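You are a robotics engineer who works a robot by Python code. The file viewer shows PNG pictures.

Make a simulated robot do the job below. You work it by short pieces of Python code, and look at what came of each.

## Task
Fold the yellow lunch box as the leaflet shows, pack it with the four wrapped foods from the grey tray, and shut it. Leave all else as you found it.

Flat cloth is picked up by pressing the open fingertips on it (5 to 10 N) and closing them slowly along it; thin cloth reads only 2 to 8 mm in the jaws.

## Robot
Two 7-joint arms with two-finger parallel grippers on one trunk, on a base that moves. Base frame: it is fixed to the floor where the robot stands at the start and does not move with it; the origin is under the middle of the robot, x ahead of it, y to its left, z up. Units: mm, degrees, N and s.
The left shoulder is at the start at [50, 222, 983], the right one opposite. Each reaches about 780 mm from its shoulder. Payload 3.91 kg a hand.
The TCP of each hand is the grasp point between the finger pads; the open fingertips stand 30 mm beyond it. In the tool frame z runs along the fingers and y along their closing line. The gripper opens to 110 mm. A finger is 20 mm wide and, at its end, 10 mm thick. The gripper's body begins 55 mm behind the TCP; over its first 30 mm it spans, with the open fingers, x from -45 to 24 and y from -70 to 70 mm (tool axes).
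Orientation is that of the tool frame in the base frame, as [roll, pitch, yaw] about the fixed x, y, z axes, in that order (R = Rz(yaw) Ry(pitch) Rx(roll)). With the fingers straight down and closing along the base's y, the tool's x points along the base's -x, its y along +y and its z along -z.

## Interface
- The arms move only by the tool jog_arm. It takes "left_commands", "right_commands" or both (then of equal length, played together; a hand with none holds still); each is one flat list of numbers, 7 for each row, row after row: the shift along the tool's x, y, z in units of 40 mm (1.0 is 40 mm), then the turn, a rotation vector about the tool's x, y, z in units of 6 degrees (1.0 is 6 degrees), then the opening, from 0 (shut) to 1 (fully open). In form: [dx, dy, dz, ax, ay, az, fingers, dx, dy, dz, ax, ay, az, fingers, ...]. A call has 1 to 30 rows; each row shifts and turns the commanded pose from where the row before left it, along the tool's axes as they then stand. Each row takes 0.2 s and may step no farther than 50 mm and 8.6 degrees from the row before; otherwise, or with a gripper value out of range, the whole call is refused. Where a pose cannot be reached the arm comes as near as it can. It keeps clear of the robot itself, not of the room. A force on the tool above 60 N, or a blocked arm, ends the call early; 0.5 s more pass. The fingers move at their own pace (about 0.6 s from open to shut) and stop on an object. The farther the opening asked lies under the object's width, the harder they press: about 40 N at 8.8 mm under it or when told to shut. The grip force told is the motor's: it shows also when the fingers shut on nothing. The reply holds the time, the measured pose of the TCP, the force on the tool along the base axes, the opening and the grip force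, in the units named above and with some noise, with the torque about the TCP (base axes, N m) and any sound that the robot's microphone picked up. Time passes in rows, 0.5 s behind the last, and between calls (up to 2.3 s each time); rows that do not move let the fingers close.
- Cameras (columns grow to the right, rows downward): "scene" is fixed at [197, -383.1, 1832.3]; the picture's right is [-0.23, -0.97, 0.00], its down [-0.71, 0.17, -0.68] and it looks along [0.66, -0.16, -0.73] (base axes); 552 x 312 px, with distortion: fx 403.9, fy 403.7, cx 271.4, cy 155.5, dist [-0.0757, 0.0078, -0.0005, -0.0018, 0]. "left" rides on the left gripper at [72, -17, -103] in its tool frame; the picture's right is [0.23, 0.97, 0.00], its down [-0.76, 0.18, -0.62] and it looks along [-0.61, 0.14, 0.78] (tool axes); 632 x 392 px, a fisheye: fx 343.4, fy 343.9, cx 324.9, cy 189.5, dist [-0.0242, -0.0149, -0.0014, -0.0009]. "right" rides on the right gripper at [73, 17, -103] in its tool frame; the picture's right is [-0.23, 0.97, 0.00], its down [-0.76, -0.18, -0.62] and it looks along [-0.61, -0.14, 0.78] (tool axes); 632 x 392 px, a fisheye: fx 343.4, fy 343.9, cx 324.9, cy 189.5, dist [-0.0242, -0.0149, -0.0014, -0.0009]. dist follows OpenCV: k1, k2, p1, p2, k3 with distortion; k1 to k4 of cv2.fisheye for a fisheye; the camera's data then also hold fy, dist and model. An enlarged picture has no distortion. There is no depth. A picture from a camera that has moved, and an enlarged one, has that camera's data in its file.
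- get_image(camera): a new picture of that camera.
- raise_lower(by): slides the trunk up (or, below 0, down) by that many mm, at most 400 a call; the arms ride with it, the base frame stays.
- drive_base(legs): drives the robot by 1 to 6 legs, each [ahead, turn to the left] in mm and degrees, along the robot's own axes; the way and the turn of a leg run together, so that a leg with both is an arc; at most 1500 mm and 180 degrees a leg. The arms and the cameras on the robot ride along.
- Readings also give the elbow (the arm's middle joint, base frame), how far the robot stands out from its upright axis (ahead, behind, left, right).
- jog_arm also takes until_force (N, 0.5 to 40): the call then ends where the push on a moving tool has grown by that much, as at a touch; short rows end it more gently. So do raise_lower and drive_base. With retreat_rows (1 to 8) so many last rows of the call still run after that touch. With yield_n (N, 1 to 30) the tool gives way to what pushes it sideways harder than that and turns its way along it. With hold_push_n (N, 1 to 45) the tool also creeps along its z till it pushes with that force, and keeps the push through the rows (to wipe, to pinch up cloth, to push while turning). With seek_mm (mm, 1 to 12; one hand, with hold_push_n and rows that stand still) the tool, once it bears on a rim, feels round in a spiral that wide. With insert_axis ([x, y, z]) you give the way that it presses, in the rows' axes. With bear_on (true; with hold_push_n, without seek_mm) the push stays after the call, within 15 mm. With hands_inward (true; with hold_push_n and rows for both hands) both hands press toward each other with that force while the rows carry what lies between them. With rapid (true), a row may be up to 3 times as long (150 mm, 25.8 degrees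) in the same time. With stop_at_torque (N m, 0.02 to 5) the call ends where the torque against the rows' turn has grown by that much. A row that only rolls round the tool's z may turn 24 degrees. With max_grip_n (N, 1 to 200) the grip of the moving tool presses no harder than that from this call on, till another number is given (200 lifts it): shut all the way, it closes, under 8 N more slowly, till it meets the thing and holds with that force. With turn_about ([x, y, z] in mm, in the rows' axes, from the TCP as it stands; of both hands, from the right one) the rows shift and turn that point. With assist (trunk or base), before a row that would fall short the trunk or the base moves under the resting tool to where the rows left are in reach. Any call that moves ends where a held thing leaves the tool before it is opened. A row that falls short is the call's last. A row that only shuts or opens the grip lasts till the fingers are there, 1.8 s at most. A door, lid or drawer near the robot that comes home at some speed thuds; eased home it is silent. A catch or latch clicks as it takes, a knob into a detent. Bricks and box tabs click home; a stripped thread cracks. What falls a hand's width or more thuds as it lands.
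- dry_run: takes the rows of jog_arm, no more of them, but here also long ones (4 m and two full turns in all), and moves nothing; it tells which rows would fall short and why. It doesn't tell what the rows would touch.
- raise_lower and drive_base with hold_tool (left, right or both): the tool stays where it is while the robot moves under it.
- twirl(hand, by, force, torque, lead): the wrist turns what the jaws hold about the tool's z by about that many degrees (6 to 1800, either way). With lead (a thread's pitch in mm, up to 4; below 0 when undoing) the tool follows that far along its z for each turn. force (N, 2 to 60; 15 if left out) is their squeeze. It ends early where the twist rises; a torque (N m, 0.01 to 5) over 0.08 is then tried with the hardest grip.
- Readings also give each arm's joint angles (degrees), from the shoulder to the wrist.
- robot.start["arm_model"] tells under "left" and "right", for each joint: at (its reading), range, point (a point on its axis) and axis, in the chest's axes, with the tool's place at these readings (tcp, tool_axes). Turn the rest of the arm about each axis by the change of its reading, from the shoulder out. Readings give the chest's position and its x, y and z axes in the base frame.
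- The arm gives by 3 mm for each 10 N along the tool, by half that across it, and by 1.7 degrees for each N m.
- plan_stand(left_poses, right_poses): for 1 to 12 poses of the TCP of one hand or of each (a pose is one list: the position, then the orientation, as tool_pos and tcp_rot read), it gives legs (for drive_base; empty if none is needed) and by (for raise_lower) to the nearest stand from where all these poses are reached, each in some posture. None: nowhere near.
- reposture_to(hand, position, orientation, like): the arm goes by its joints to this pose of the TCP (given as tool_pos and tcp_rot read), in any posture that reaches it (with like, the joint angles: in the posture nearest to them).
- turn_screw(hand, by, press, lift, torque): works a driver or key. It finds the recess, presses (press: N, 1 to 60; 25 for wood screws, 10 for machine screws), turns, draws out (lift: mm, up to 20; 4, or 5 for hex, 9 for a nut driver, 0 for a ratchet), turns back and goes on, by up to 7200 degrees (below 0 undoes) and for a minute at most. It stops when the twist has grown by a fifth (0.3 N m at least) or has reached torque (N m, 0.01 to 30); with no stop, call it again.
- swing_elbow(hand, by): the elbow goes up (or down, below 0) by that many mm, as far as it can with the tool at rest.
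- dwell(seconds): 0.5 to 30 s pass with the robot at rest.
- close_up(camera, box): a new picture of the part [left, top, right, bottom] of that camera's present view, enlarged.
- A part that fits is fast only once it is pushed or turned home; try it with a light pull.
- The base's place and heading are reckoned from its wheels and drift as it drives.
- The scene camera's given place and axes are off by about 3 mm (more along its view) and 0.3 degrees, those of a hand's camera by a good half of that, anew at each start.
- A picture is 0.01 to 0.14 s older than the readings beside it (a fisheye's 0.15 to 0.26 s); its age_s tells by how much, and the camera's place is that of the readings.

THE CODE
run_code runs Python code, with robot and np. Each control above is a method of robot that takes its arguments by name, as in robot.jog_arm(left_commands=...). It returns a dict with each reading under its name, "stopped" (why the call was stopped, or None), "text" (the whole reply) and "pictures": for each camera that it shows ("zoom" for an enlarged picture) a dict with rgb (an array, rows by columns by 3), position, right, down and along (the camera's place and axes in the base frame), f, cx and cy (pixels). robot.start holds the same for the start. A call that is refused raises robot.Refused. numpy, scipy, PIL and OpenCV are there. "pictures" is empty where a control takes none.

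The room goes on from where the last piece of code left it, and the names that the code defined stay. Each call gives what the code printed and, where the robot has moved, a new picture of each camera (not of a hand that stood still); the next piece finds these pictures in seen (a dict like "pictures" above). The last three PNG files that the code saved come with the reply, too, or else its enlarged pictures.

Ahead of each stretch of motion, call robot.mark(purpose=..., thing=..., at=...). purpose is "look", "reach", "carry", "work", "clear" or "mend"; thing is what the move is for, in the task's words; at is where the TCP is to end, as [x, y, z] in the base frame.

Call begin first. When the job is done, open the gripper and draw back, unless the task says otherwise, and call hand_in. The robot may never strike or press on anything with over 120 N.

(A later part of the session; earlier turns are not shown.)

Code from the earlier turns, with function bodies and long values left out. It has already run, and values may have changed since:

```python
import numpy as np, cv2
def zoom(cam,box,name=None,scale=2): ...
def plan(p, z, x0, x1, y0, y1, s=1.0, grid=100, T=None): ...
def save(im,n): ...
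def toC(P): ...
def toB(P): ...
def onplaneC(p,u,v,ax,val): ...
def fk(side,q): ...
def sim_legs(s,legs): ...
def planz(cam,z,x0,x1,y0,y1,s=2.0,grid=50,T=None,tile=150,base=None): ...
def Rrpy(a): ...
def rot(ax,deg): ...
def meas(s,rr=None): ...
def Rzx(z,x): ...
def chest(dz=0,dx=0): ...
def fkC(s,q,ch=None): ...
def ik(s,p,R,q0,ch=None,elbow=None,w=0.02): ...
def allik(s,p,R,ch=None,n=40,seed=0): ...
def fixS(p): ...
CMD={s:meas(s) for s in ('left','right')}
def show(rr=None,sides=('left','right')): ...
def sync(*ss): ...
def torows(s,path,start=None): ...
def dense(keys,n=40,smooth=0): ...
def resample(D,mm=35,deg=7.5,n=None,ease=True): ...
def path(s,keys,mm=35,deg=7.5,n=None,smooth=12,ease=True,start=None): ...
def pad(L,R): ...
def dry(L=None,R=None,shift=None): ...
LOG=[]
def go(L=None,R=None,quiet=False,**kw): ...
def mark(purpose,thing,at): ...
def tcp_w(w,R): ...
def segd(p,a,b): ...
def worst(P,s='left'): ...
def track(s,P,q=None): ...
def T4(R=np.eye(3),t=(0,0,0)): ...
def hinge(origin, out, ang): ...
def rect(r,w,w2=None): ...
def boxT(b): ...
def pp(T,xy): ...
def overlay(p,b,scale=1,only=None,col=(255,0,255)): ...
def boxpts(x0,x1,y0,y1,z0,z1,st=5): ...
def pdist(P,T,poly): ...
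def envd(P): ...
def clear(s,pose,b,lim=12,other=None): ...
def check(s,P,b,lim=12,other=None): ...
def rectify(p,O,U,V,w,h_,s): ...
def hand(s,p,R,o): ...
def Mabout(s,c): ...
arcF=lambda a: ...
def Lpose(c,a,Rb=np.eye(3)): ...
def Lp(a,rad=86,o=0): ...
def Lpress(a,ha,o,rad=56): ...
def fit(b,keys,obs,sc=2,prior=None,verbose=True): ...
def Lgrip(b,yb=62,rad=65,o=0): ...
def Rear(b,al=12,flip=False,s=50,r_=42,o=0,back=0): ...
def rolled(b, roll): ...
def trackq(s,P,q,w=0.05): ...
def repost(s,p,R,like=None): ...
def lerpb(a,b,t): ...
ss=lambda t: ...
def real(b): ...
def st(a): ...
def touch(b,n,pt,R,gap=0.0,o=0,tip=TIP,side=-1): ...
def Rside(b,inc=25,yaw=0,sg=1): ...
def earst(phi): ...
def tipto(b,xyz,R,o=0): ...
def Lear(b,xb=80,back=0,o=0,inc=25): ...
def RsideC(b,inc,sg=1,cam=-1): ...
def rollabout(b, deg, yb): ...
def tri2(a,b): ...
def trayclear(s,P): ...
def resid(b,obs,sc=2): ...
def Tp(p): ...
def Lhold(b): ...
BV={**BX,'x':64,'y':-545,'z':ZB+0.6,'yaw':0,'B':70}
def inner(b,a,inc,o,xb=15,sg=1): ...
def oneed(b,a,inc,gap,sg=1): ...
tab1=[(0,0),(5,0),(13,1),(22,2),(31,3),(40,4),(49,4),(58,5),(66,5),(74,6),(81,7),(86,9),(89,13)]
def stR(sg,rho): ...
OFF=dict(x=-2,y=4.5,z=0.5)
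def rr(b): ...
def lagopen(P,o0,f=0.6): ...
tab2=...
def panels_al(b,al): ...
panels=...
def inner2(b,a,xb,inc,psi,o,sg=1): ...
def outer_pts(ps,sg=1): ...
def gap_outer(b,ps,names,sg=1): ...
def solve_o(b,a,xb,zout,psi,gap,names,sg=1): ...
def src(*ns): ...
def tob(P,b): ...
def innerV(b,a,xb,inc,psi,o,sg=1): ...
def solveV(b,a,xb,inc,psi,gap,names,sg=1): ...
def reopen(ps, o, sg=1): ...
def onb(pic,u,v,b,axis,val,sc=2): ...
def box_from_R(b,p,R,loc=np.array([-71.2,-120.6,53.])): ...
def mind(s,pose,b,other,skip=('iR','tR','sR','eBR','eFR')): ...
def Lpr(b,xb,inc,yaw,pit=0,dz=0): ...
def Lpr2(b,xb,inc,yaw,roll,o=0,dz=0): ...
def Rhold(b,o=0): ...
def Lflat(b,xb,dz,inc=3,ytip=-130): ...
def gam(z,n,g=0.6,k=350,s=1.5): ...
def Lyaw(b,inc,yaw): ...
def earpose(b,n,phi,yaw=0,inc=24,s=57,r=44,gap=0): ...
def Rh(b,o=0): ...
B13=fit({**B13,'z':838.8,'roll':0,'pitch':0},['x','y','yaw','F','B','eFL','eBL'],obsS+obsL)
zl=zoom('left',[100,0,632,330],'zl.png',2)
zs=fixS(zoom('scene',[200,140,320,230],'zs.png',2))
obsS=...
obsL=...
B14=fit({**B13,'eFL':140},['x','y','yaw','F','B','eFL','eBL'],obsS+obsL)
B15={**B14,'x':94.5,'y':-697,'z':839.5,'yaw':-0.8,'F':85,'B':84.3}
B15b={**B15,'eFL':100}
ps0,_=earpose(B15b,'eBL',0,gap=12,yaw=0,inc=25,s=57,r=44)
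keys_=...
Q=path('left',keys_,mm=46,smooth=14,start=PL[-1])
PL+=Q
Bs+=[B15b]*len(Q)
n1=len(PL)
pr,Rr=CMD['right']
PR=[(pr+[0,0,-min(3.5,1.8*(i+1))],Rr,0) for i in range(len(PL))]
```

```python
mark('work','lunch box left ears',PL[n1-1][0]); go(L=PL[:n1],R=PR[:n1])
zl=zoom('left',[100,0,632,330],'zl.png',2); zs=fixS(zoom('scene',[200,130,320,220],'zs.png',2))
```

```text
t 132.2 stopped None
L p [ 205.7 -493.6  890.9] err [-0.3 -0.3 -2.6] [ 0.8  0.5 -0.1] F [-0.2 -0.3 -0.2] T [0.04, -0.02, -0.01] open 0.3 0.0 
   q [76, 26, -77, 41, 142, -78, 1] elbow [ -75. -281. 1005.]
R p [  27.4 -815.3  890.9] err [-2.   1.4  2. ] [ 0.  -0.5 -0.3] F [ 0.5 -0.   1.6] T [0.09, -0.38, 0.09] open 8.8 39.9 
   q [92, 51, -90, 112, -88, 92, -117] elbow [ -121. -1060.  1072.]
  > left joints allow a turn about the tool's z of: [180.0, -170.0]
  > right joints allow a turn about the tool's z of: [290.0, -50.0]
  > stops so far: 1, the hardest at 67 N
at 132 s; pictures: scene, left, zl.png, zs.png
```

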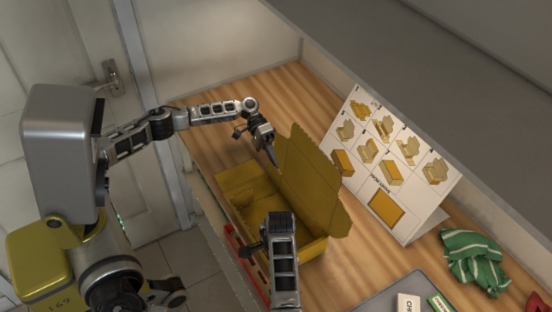

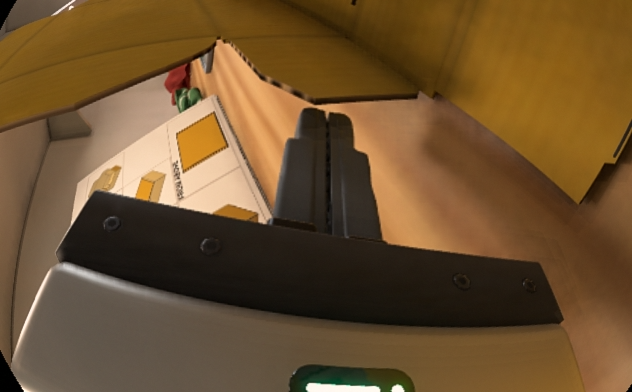

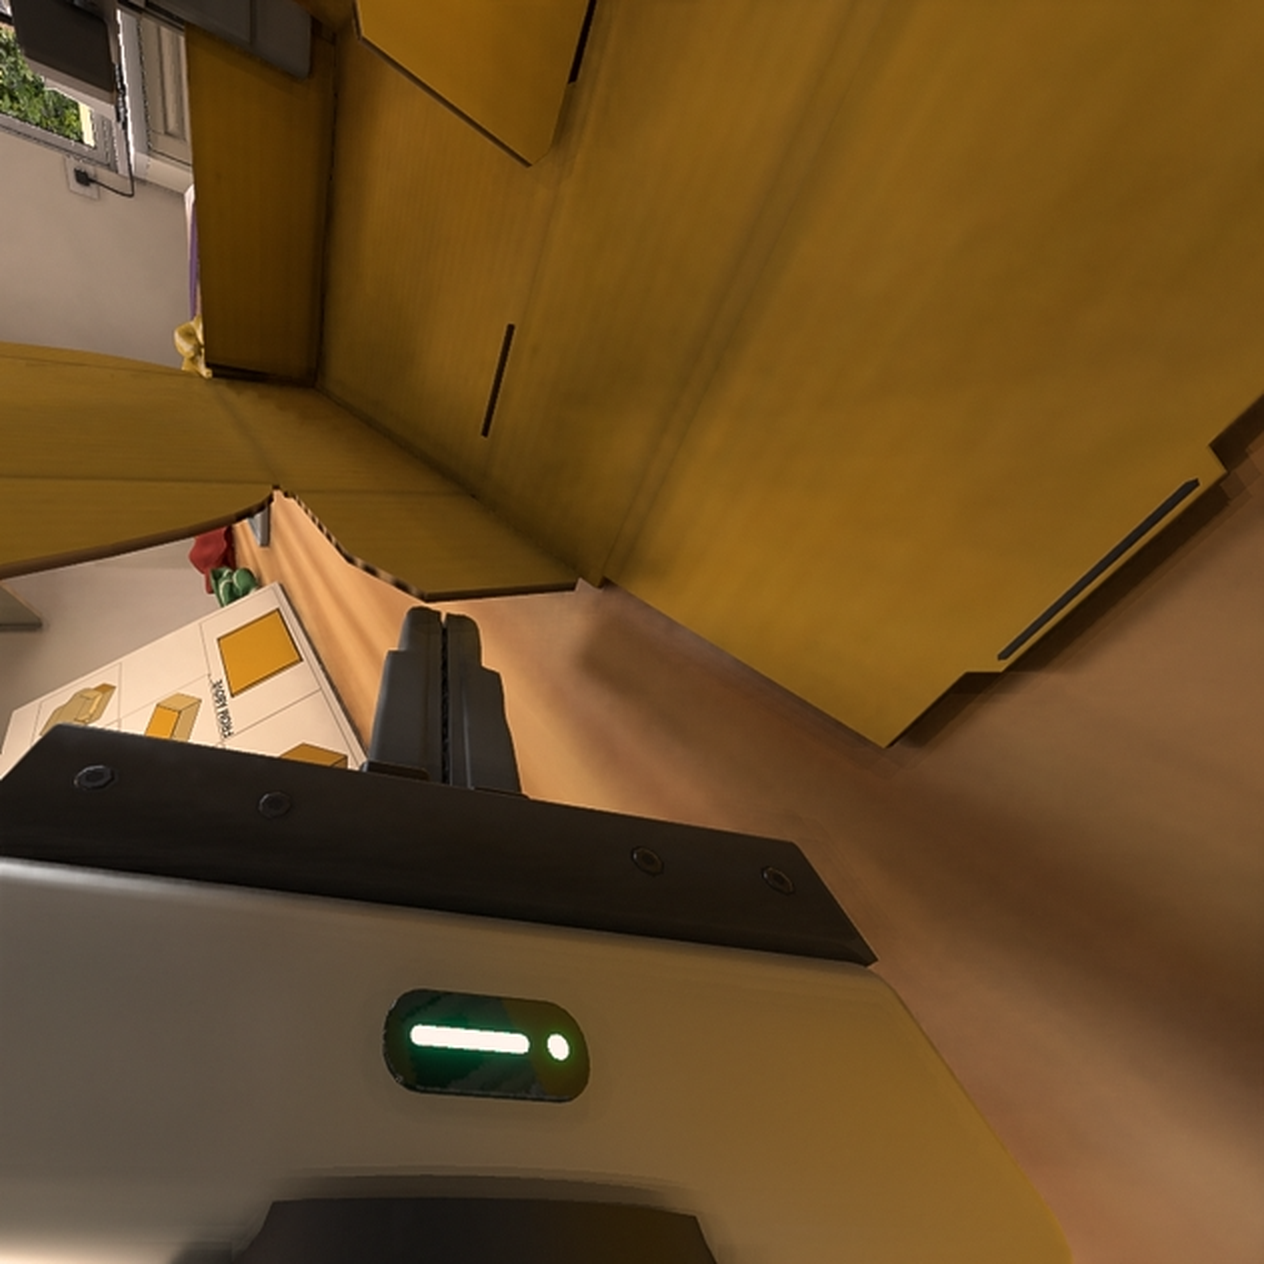

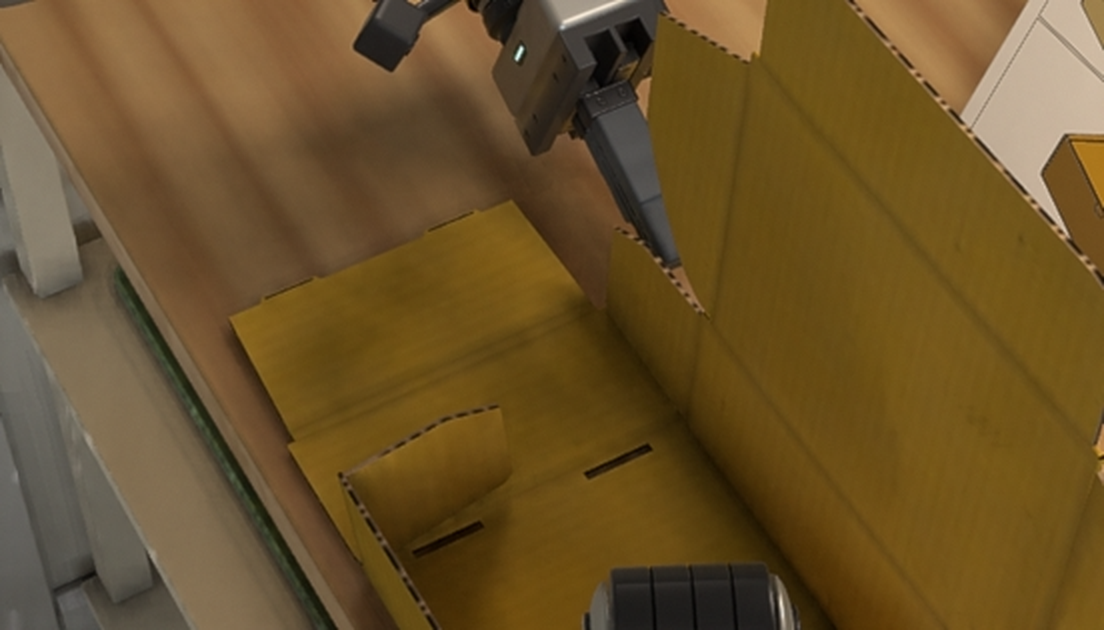

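```python
obsS=[(zs,(586,474),'base',(27,117),1.4),(zs,(651,447),'base',(58,117),1.4),(zs,(414,554),'base',(-58,117),1.4),(zs,(483,524),'base',(-27,117),1.4),(zs,(342,475),'F',(73.3,-121.5)),(zs,(512,201),'iL',(71.5,-74)),(zs,(229,319),'iL',(71.5,74)),(zs,(289,445),'sL',(73.5,81)),(zs,(709,317),'B',(71.5,121)),(zs,(615,228),'eBL',(75,-56)),(zs,(500,407),'eFL',(75,56)),(zs,(662,13),'dL',(64.5,-126))]
obsL=[(zl,(316,385),'base',(79,-116),1.3),(zl,(602,586),'sL',(73.5,-81),1.3),(zl,(511,324),'base',(27,117),1.3),(zl,(485,436),'base',(58,117),1.3),(zl,(886,746),'iL',(71.5,-74),1.3),(zl,(530,165),'eFL',(75,7)),(zl,(357,35),'eFL',(75,56)),(zl,(277,488),'B',(71.5,121)),(zl,(425,597),'eBL',(75,-56)),(zl,(577,586),'eBL',(75,-7))]
ks=['x','y','z','yaw','roll','pitch','F','B','eFL','eBL']
B16=fit({**B15,'eFL':90},ks,obsS+obsL); B16l=fit(B16,ks,obsL); B16s=fit({**B16,'z':839,'roll':0,'pitch':0},['x','y','yaw','F','B','eFL','eBL'],obsS)
```

```text
{'x': 94.4, 'y': -697.8, 'z': 843.5, 'yaw': -0.7, 'roll': 0.2, 'pitch': 0.0, 'F': 85.7, 'B': 85.3, 'eFL': 86.1, 'eBL': -0.2} rms 0.86 max 3.2
{'x': 94.0, 'y': -697.7, 'z': 843.3, 'yaw': -0.7, 'roll': -0.1, 'pitch': -0.7, 'F': 86.2, 'B': 84.8, 'eFL': 89.3, 'eBL': -0.8} rms 0.88 max 3.1
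{'x': 96.3, 'y': -694.3, 'yaw': -0.6, 'F': 85.3, 'B': 84.9, 'eFL': 85.9, 'eBL': 0.4} rms 0.8 max 2.1
at 132 s; pictures: none, as the robot has not moved
```

```python
B17={**B16,'roll':0,'pitch':0,'z':843,'eFL':87}
DL=CMD['left'][0]-meas('left')[0]; print(DL)
PL=[];Bs=[]
for phi in (4,22,40,58,76,94,111,127,141,153,163,170,170):
    ps,bb=earpose(B17,'eBL',phi,yaw=np.interp(phi,[20,153],[0,22]),inc=25,s=56,r=42); PL.append((ps[0]+DL,ps[1],0)); Bs.append(bb)
check('left',PL[-4:],Bs[-4:],12,other=(*CMD['right'],9))
mark('work','lunch box back left ear',PL[-1][0]); go(L=PL)
zl=zoom('left',[100,0,632,330],'zl.png',1.5); zs=fixS(zoom('scene',[200,130,320,220],'zs.png',2))
```

```text
[0.3 0.3 2.6]
0 [ 135. -597.  903.] f+/eBL:3 f-/eBL:1
1 [ 143. -602.  902.] f+/eBL:3 f-/eBL:1 body/dL:11
2 [ 149. -605.  902.] f+/B:11 f+/eBL:2 f-/B:10 f-/eBL:1 body/dL:5
3 [ 149. -605.  902.] f+/B:11 f+/eBL:2 f-/B:10 f-/eBL:1 body/dL:5
t 134.9 stopped None
L p [ 149.3 -605.   900.4] err [ 0.7  0.2 -1.4] [ 0.6  0.3 -0.2] F [-0.3  1.2 -0.6] T [-0.05, 0.02, -0.02] open 0.3 0.0 
   q [80, 38, -92, 92, 120, -24, 47] elbow [ -97. -231. 1023.]
R p [  27.5 -814.9  890.6] err [-1.9  1.7  1.7] [-0.1 -0.4 -0.6] F [ 1.5 -0.2  2.4] T [0.1, -0.39, -0.05] open 8.8 40.3 
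   q [92, 51, -90, 112, -88, 92, -116] elbow [ -120. -1060.  1073.]
  > left joints allow a turn about the tool's z of: [230.0, -150.0]
  > stops so far: 1, the hardest at 67 N
at 135 s; pictures: scene, left, zl.png, zs.png
```

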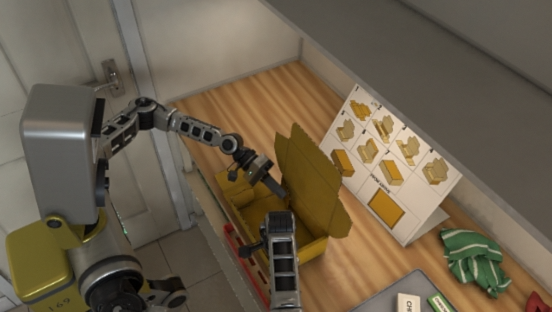

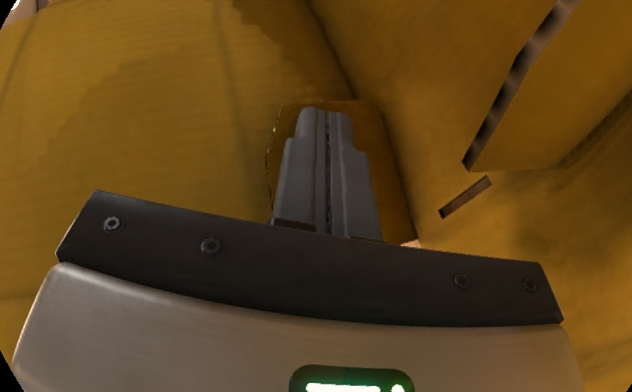

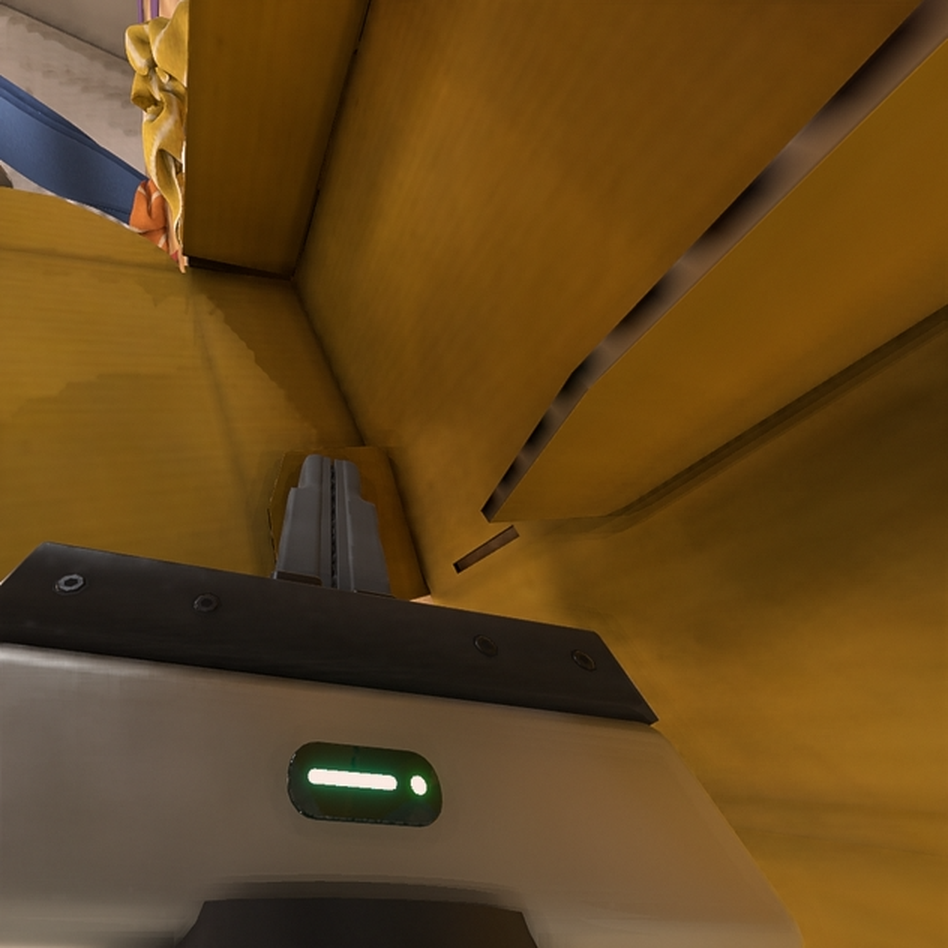

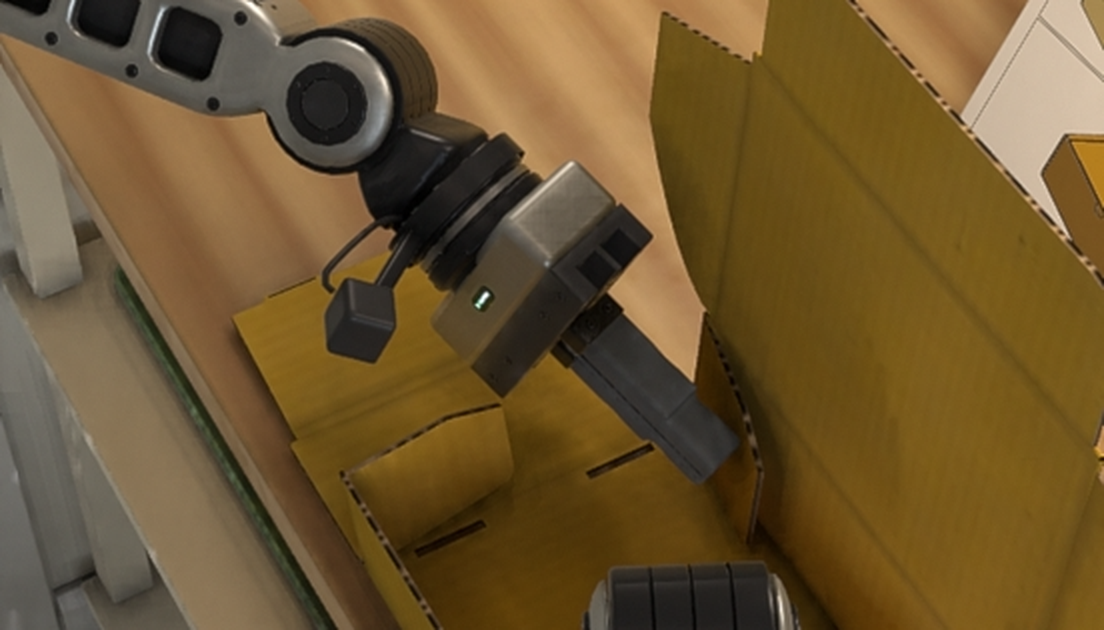

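```python
print(tab1); print(tab2); print(BV, OFF)
for t in LOG[-19:-12]:
    print([l for l in t.split('\n') if l.startswith(('time','right_tool_pos','right_tcp'))], toC(eval([l for l in t.split('\n') if l.startswith('right_tool_pos')][0].split(':')[1])))
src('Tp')
```

```text
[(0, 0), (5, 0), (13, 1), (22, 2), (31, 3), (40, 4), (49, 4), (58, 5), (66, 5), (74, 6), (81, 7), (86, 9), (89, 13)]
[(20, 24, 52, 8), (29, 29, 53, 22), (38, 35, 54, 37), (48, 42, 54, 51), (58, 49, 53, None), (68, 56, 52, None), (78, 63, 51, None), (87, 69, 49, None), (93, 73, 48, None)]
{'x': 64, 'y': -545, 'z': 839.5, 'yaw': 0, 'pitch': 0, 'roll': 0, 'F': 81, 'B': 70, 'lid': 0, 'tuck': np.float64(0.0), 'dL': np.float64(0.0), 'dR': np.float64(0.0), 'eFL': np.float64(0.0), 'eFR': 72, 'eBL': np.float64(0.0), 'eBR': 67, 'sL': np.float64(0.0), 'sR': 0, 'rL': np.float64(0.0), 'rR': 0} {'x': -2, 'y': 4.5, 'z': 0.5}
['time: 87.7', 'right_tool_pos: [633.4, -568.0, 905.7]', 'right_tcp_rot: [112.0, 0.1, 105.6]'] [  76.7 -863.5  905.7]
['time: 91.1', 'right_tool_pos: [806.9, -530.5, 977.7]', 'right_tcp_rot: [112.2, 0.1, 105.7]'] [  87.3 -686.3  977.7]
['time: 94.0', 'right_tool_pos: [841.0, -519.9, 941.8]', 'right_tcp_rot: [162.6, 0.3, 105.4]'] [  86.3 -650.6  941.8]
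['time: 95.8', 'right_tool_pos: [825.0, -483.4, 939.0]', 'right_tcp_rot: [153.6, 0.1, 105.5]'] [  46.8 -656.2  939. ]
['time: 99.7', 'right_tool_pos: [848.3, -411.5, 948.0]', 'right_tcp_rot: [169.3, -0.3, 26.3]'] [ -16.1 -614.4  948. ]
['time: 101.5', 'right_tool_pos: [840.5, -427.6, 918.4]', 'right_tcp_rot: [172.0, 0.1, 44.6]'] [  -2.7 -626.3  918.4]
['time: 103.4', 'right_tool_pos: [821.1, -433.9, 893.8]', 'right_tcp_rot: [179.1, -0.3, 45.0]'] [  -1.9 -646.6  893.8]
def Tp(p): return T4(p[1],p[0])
at 135 s; pictures: none, as the robot has not moved
```

```python
zr=zoom('right',[200,40,560,260],'zr.png',2)
save(overlay(zr,{**B17,'z':839,'x':95.5,'y':-695},2,only=['F','sR','tR','base']),'o.png')
```

```text
at 135 s; pictures: zr.png, o.png
```

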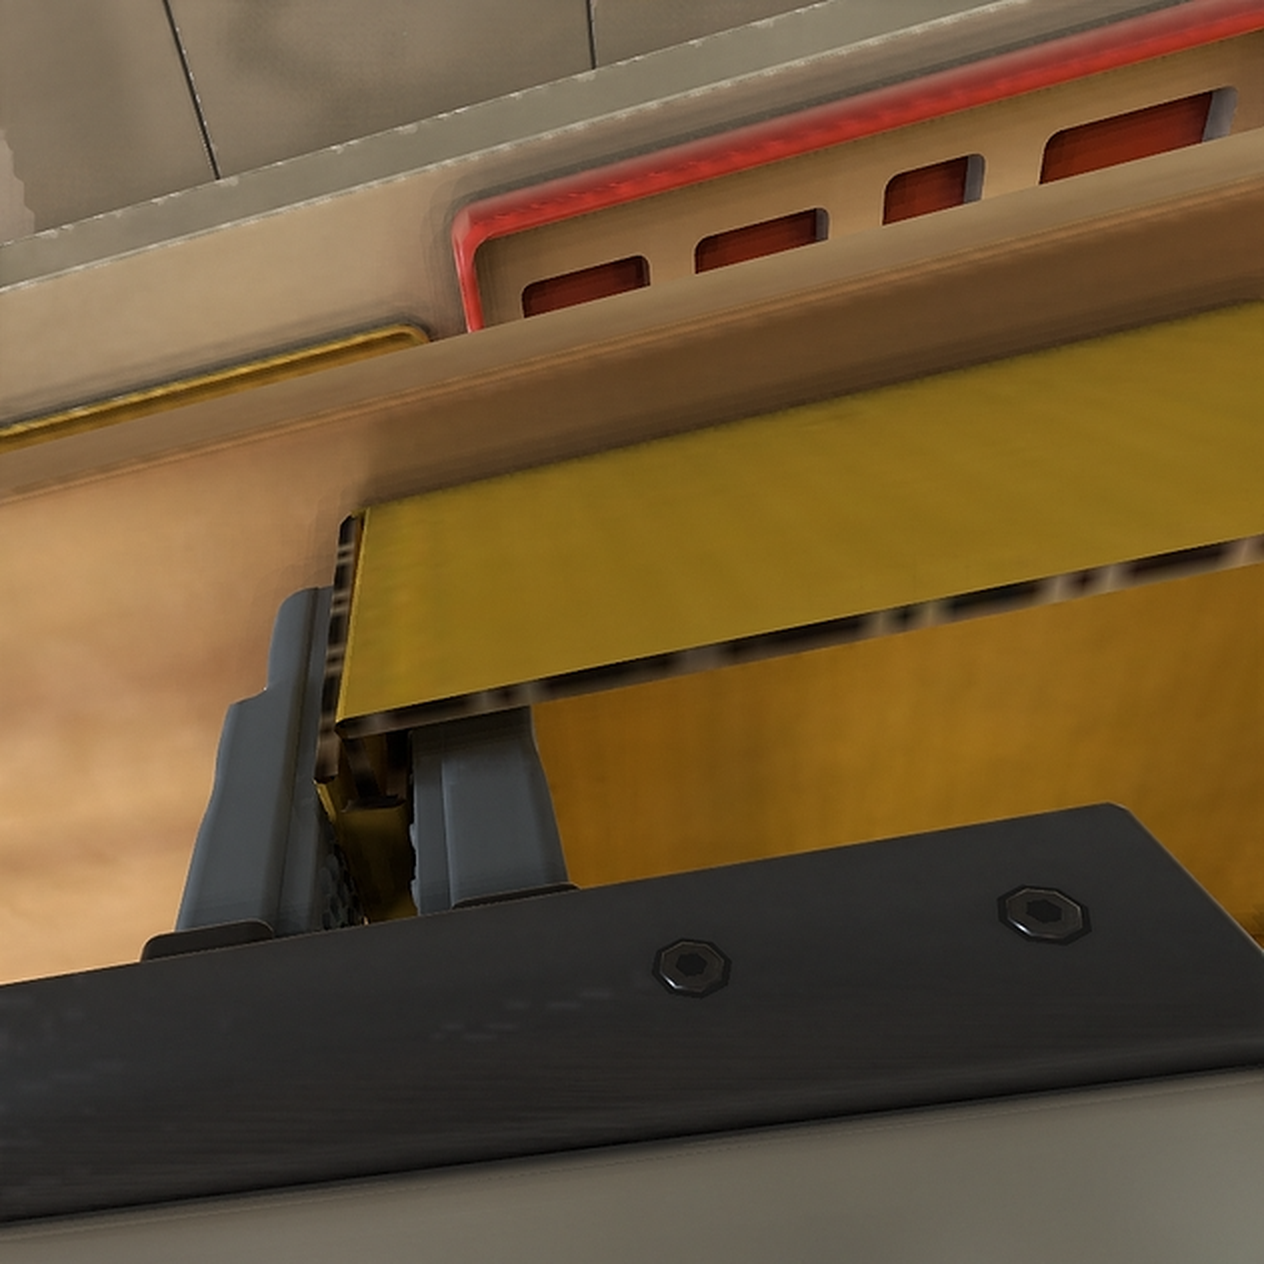

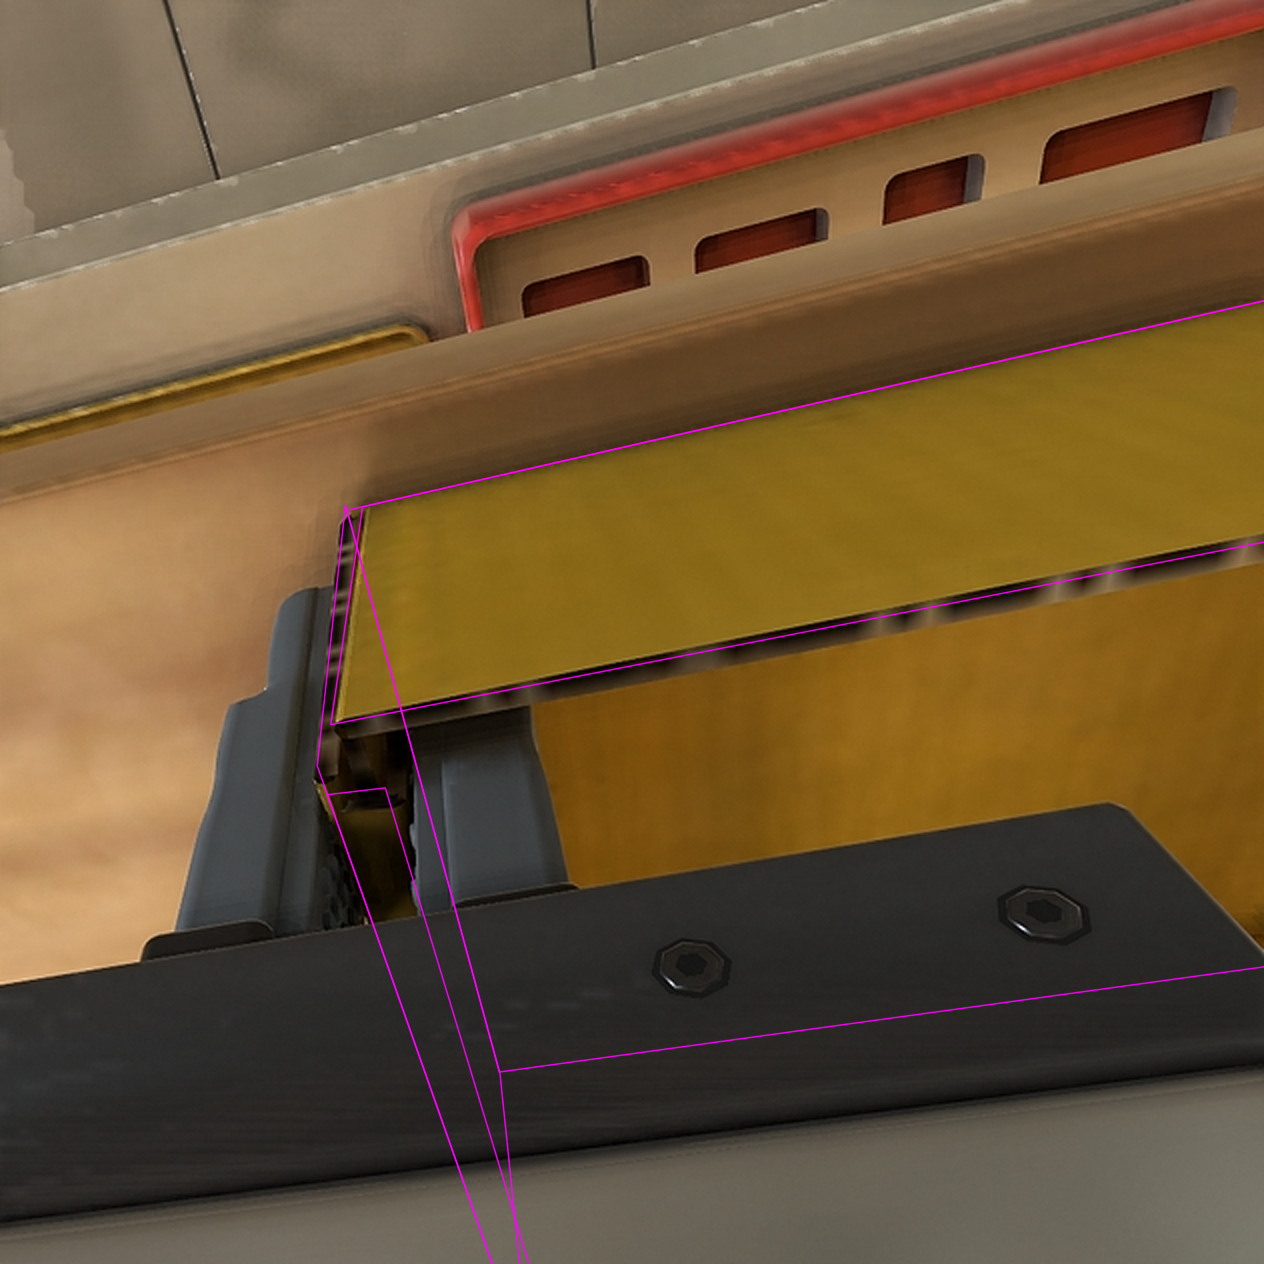

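```python
B18={**B17,'x':94.6,'y':-697,'z':842.5,'yaw':-0.7,'eFL':87,'eBL':89,'F':85.3,'B':85}
pr0,Rr0=CMD['right']; piv=np.array([0,pr0[1]-4.5,837.5])
def Rroll(deg,dz=0): M=rot('x',deg); return (piv+M@(pr0-piv)+[0,0,dz],M@Rr0,0)
def Broll(deg,**k): return {**rollabout(B18,deg,-125.5),**k}
RO=7; INC=32
Ri=Lyaw(B18,INC,0); Tb=boxT(B18)
def Lt(xb,yb,z,R=Ri): return tipto(B18,(xb,yb,z),R)
bE=Broll(RO); e=tob(pp(panels(bE)['iL'][0],(74.5,0)),B18)[0]; print('flap end',e)
keys_=[Lt(36,135,72,Lyaw(B18,28,16)),Lt(8,e[1]-10,e[2]+40,Lyaw(B18,INC,2)),Lt(5,e[1]+30,e[2]+12),Lt(5,e[1]+24,22),Lt(5,e[1]-14,22)]
PL=path('left',keys_,mm=40,smooth=12); n=len(PL)
fr=[float(ss(np.clip((i-1)/5,0,1))) for i in range(n)]; Bs=[Broll(RO*f) for f in fr]; PR=[Rroll(RO*f,1.5*f) for f in fr]
Bs[0]={**Bs[0],'eBL':150};Bs[1]={**Bs[1],'eBL':115}
print(n); check('left',PL,Bs,14,other=PR); print(worst(PL)); print([round(min(v[:,2].min() for v in hand('left',*p).values())-841.5) for p in PL]); t=dry(L=PL,R=PR)
```

```text
flap end [  0.  275.7  49.3]
10
0 [ 143. -588.  909.] f+/eBL:0 f-/eBL:0 body/dL:11
1 [ 132. -556.  921.] f+/eBL:12 f-/eBL:8
8 [ 103. -390.  880.] body/table:13
9 [ 103. -410.  880.] f-/iL:7 body/table:13
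(-155, 119)
[28, 43, 53, 61, 67, 72, 60, 30, 9, 9]
dry: every row is in reach
at 135 s; pictures: scene
```

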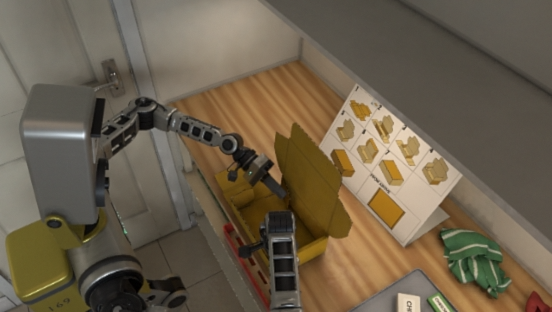

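```python
PL2=[(p[0]+DL*0.6,p[1],0) for p in PL[:9]]; PL2[-1]=(Lt(5,e[1]+20,23)[0]+DL*0.6,Ri,0)
mark('reach','lunch box left side wall',PL2[-1][0]); go(L=PL2,R=PR[:9])
zl=zoom('left',[100,0,632,330],'zl.png',2); zs=fixS(zoom('scene',[200,130,320,220],'zs.png',2)); save(overlay(zl,bE,2),'o.png')
```

```text
t 137.1 stopped None
L p [ 104.2 -371.8  885.9] err [0.5 4.  2.9] [ 0.7 -0.  -0.2] F [-1.2  0.6 -0.6] T [-0.0, -0.04, 0.02] open 0.3 0.1 
   q [72, 57, -77, 74, 139, -76, 3] elbow [-177. -156. 1016.]
R p [  28.9 -819.5  891.8] err [-0.5  3.4  1.2] [-0.3 -0.1 -0.4] F [-0.4 -0.9  1.7] T [-0.12, -0.21, -0.04] open 8.8 40.3 
   q [90, 56, -88, 112, -85, 87, -121] elbow [ -135. -1075.  1069.]
  > left joints allow a turn about the tool's z of: [180.0, -180.0]
  > right joints allow a turn about the tool's z of: [290.0, -50.0]
  > stops so far: 1, the hardest at 67 N
at 137 s; pictures: scene, right, left, zl.png, zs.png, o.png
```

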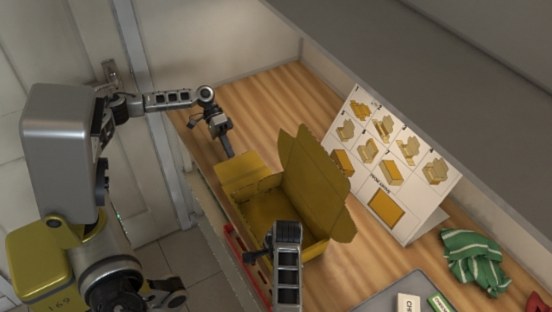

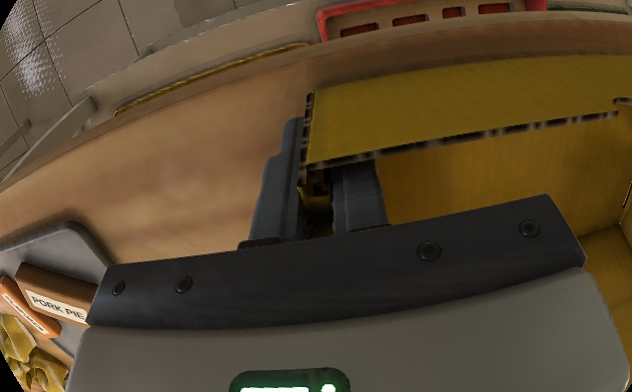

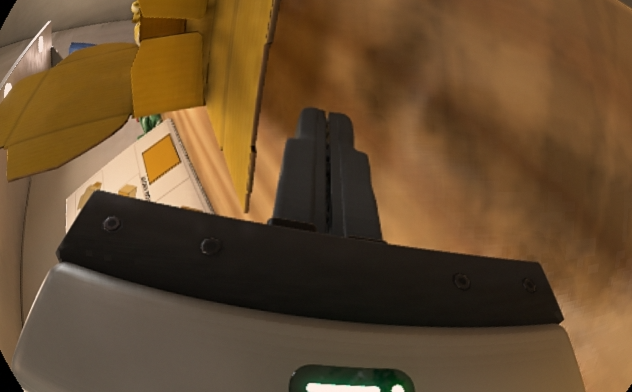

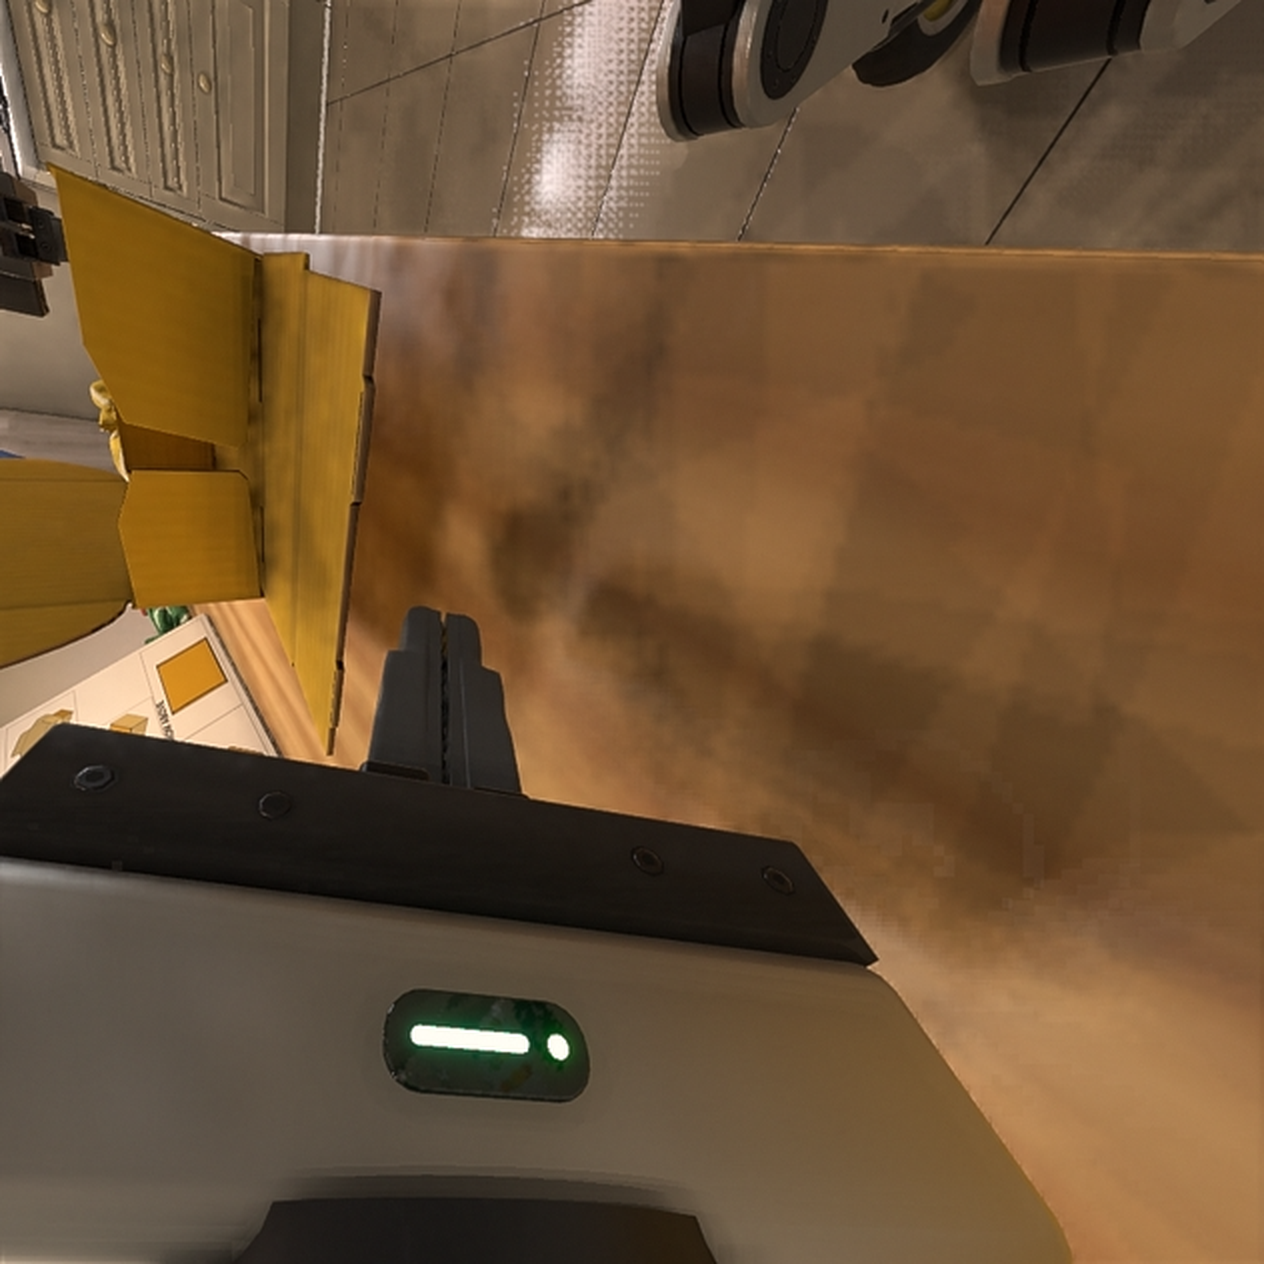

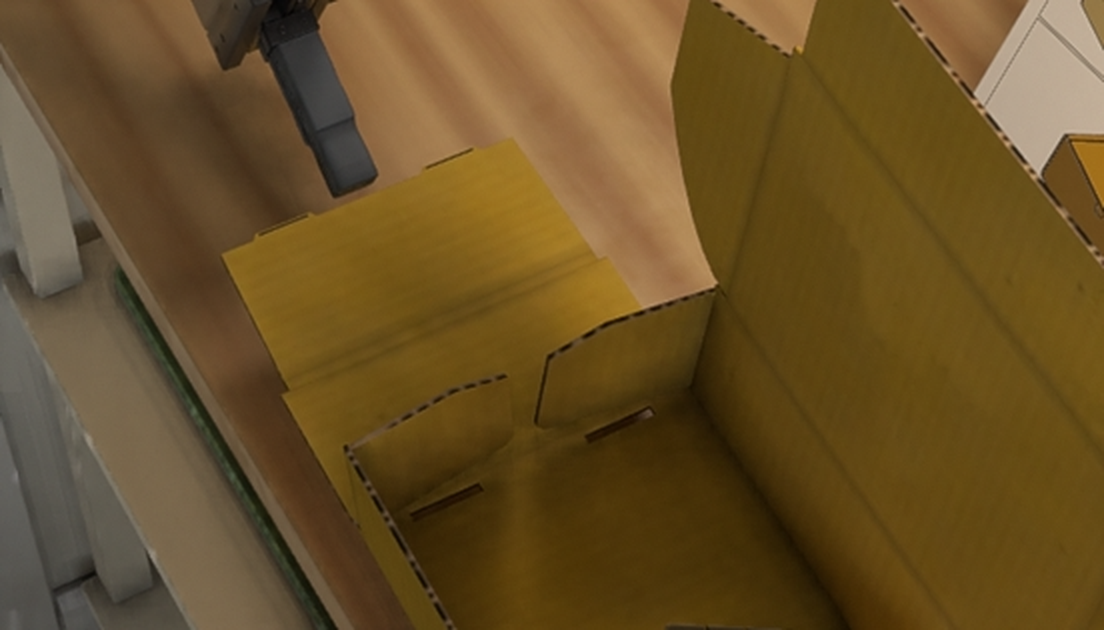

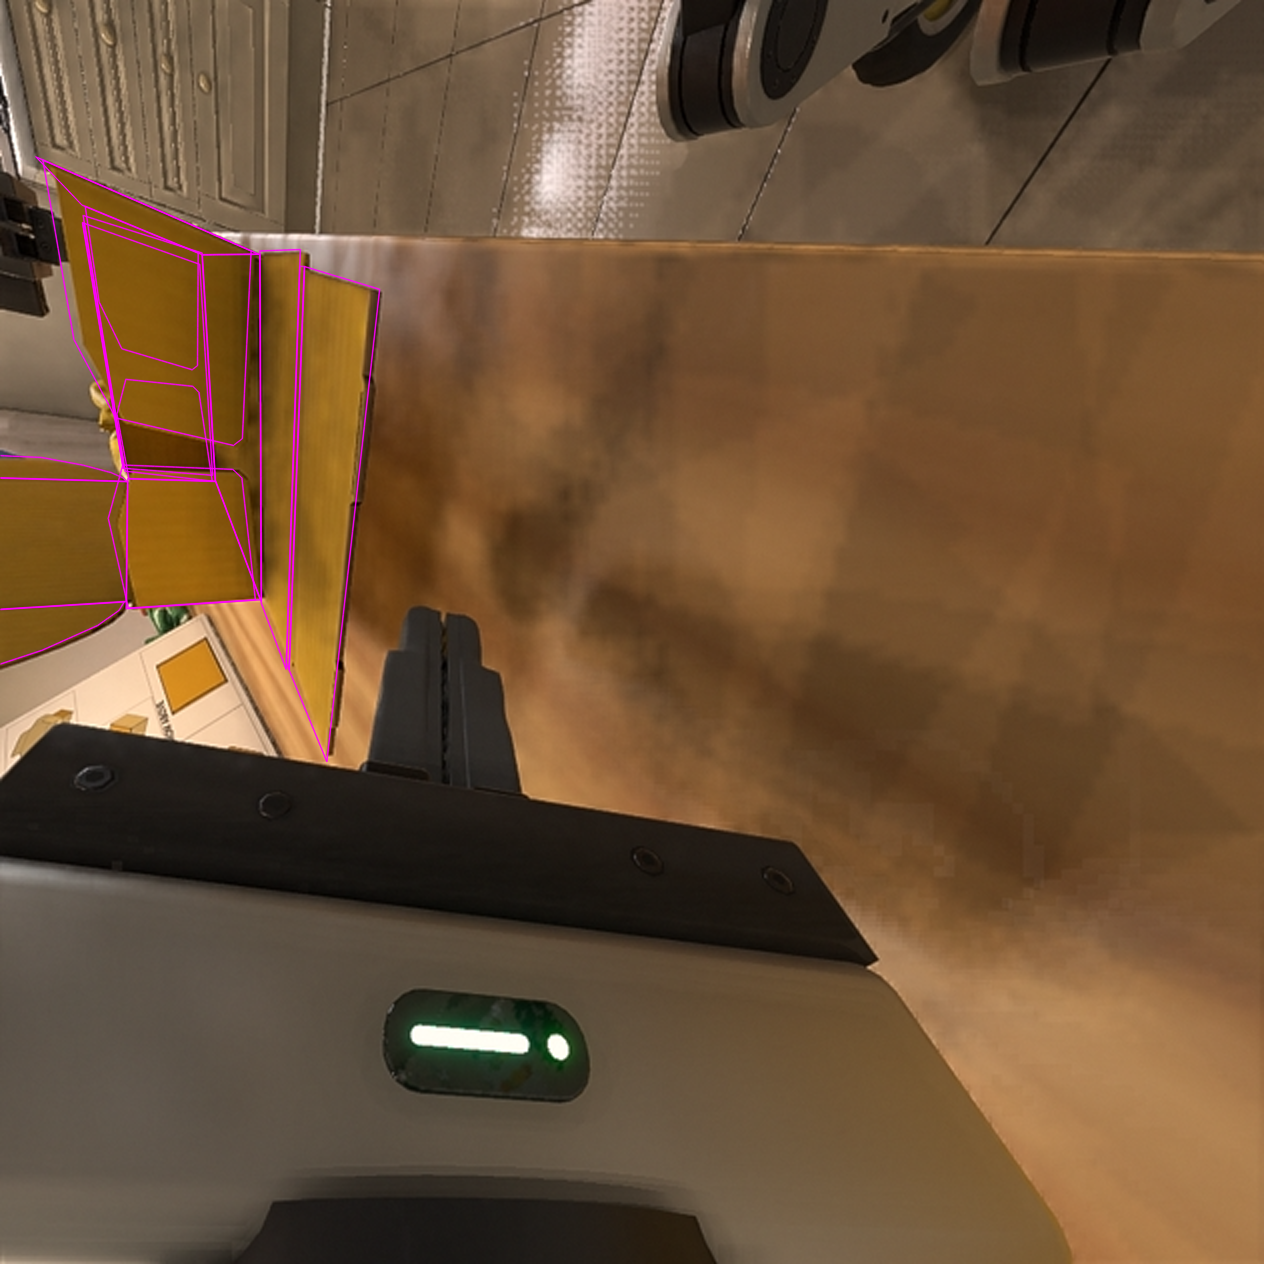

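```python
obsS=[(zs,(587,440),'base',(27,117),1.4),(zs,(653,410),'base',(58,117),1.4),(zs,(412,518),'base',(-58,117),1.4),(zs,(482,486),'base',(-27,117),1.4),(zs,(347,448),'F',(73.3,-121.5)),(zs,(513,139),'iL',(71.5,-74)),(zs,(222,254),'iL',(71.5,74)),(zs,(283,396),'sL',(73.5,81)),(zs,(607,258),'sL',(73.5,-81)),(zs,(720,287),'B',(71.5,121)),(zs,(549,358),'eBL',(75,-56)),(zs,(537,421),'eBL',(75,-7)),(zs,(607,324),'eBL',(50,-68.3)),(zs,(506,376),'eFL',(75,56)),(zs,(452,391),'eFL',(50,68.3))]
obsL=[(zl,(378,292),'iL',(71.5,74)),(zl,(330,754),'iL',(71.5,-74)),(zl,(306,254),'sL',(73.5,81)),(zl,(262,598),'base',(80,122)),(zl,(133,607),'B',(71.5,121)),(zl,(48,164),'F',(73.3,-121.5)),(zl,(133,472),'eBL',(75,-56)),(zl,(119,517),'eBL',(50,-68.3)),(zl,(83,343),'eFL',(50,68.3)),(zl,(123,423),'eFL',(75,56)),(zl,(246,440),'eFL',(75,7))]
B19=fit(bE,ks+['sL'],obsS+obsL); B19s=fit(B19,['x','y','yaw','F','B','eFL','eBL'],obsS); resid(B19,obsS+obsL)
zt=fixS(zoom('scene',[235,170,290,208],'zt.png',2))
```

```text
{'x': 94.2, 'y': -697.4, 'z': 855.0, 'yaw': -0.8, 'roll': 7.1, 'pitch': 0.1, 'F': 86.2, 'B': 85.4, 'eFL': 83.5, 'eBL': 83.9, 'sL': 0.7} rms 0.88 max 3.4
{'x': 95.1, 'y': -696.9, 'yaw': -0.6, 'F': 85.5, 'B': 85.1, 'eFL': 84.2, 'eBL': 84.3} rms 0.53 max 1.4
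(587, 440) base (27, 117) [-1.1  0.7  0.1]
(653, 410) base (58, 117) [0.6 0.6 0.6]
(412, 518) base (-58, 117) [-0.   0.5  0.4]
(482, 486) base (-27, 117) [2.1 0.5 1. ]
(347, 448) F (73.3, -121.5) [-0.1 -0.2 -0.2]
(513, 139) iL (71.5, -74) [-0.4  0.2 -0. ]
(222, 254) iL (71.5, 74) [1.1 0.5 0.7]
(283, 396) sL (73.5, 81) [ 0.9 -0.4 -0.1]
(607, 258) sL (73.5, -81) [-0.7  0.2 -0.2]
(720, 287) B (71.5, 121) [1.7 0.3 1. ]
(549, 358) eBL (75, -56) [ 0.4 -0.5 -0.2]
(537, 421) eBL (75, -7) [1.1 0.3 0.6]
(607, 324) eBL (50, -68.3) [0.3 0.2 0.2]
(506, 376) eFL (75, 56) [ 0.3 -0.2 -0. ]
(452, 391) eFL (50, 68.3) [-0.3  0.3  0.1]
(378, 292) iL (71.5, 74) [ 0.6 -0.4  0.7]
(330, 754) iL (71.5, -74) [-2.1 -1.6 -1.3]
(306, 254) sL (73.5, 81) [ 0.8  0.1 -0.3]
(262, 598) base (80, 122) [-0.6 -0.8  1.5]
(133, 607) B (71.5, 121) [0.2 0.1 0.2]
(48, 164) F (73.3, -121.5) [-0.1  0.  -0.8]
(133, 472) eBL (75, -56) [ 1.   0.4 -0.9]
(119, 517) eBL (50, -68.3) [-1.8 -0.5 -2.1]
(83, 343) eFL (50, 68.3) [-0.4 -0.  -0. ]
(123, 423) eFL (75, 56) [ 0.4 -0.   0.9]
(246, 440) eFL (75, 7) [-3.6 -0.2 -1.8]
at 137 s; pictures: zt.png
```

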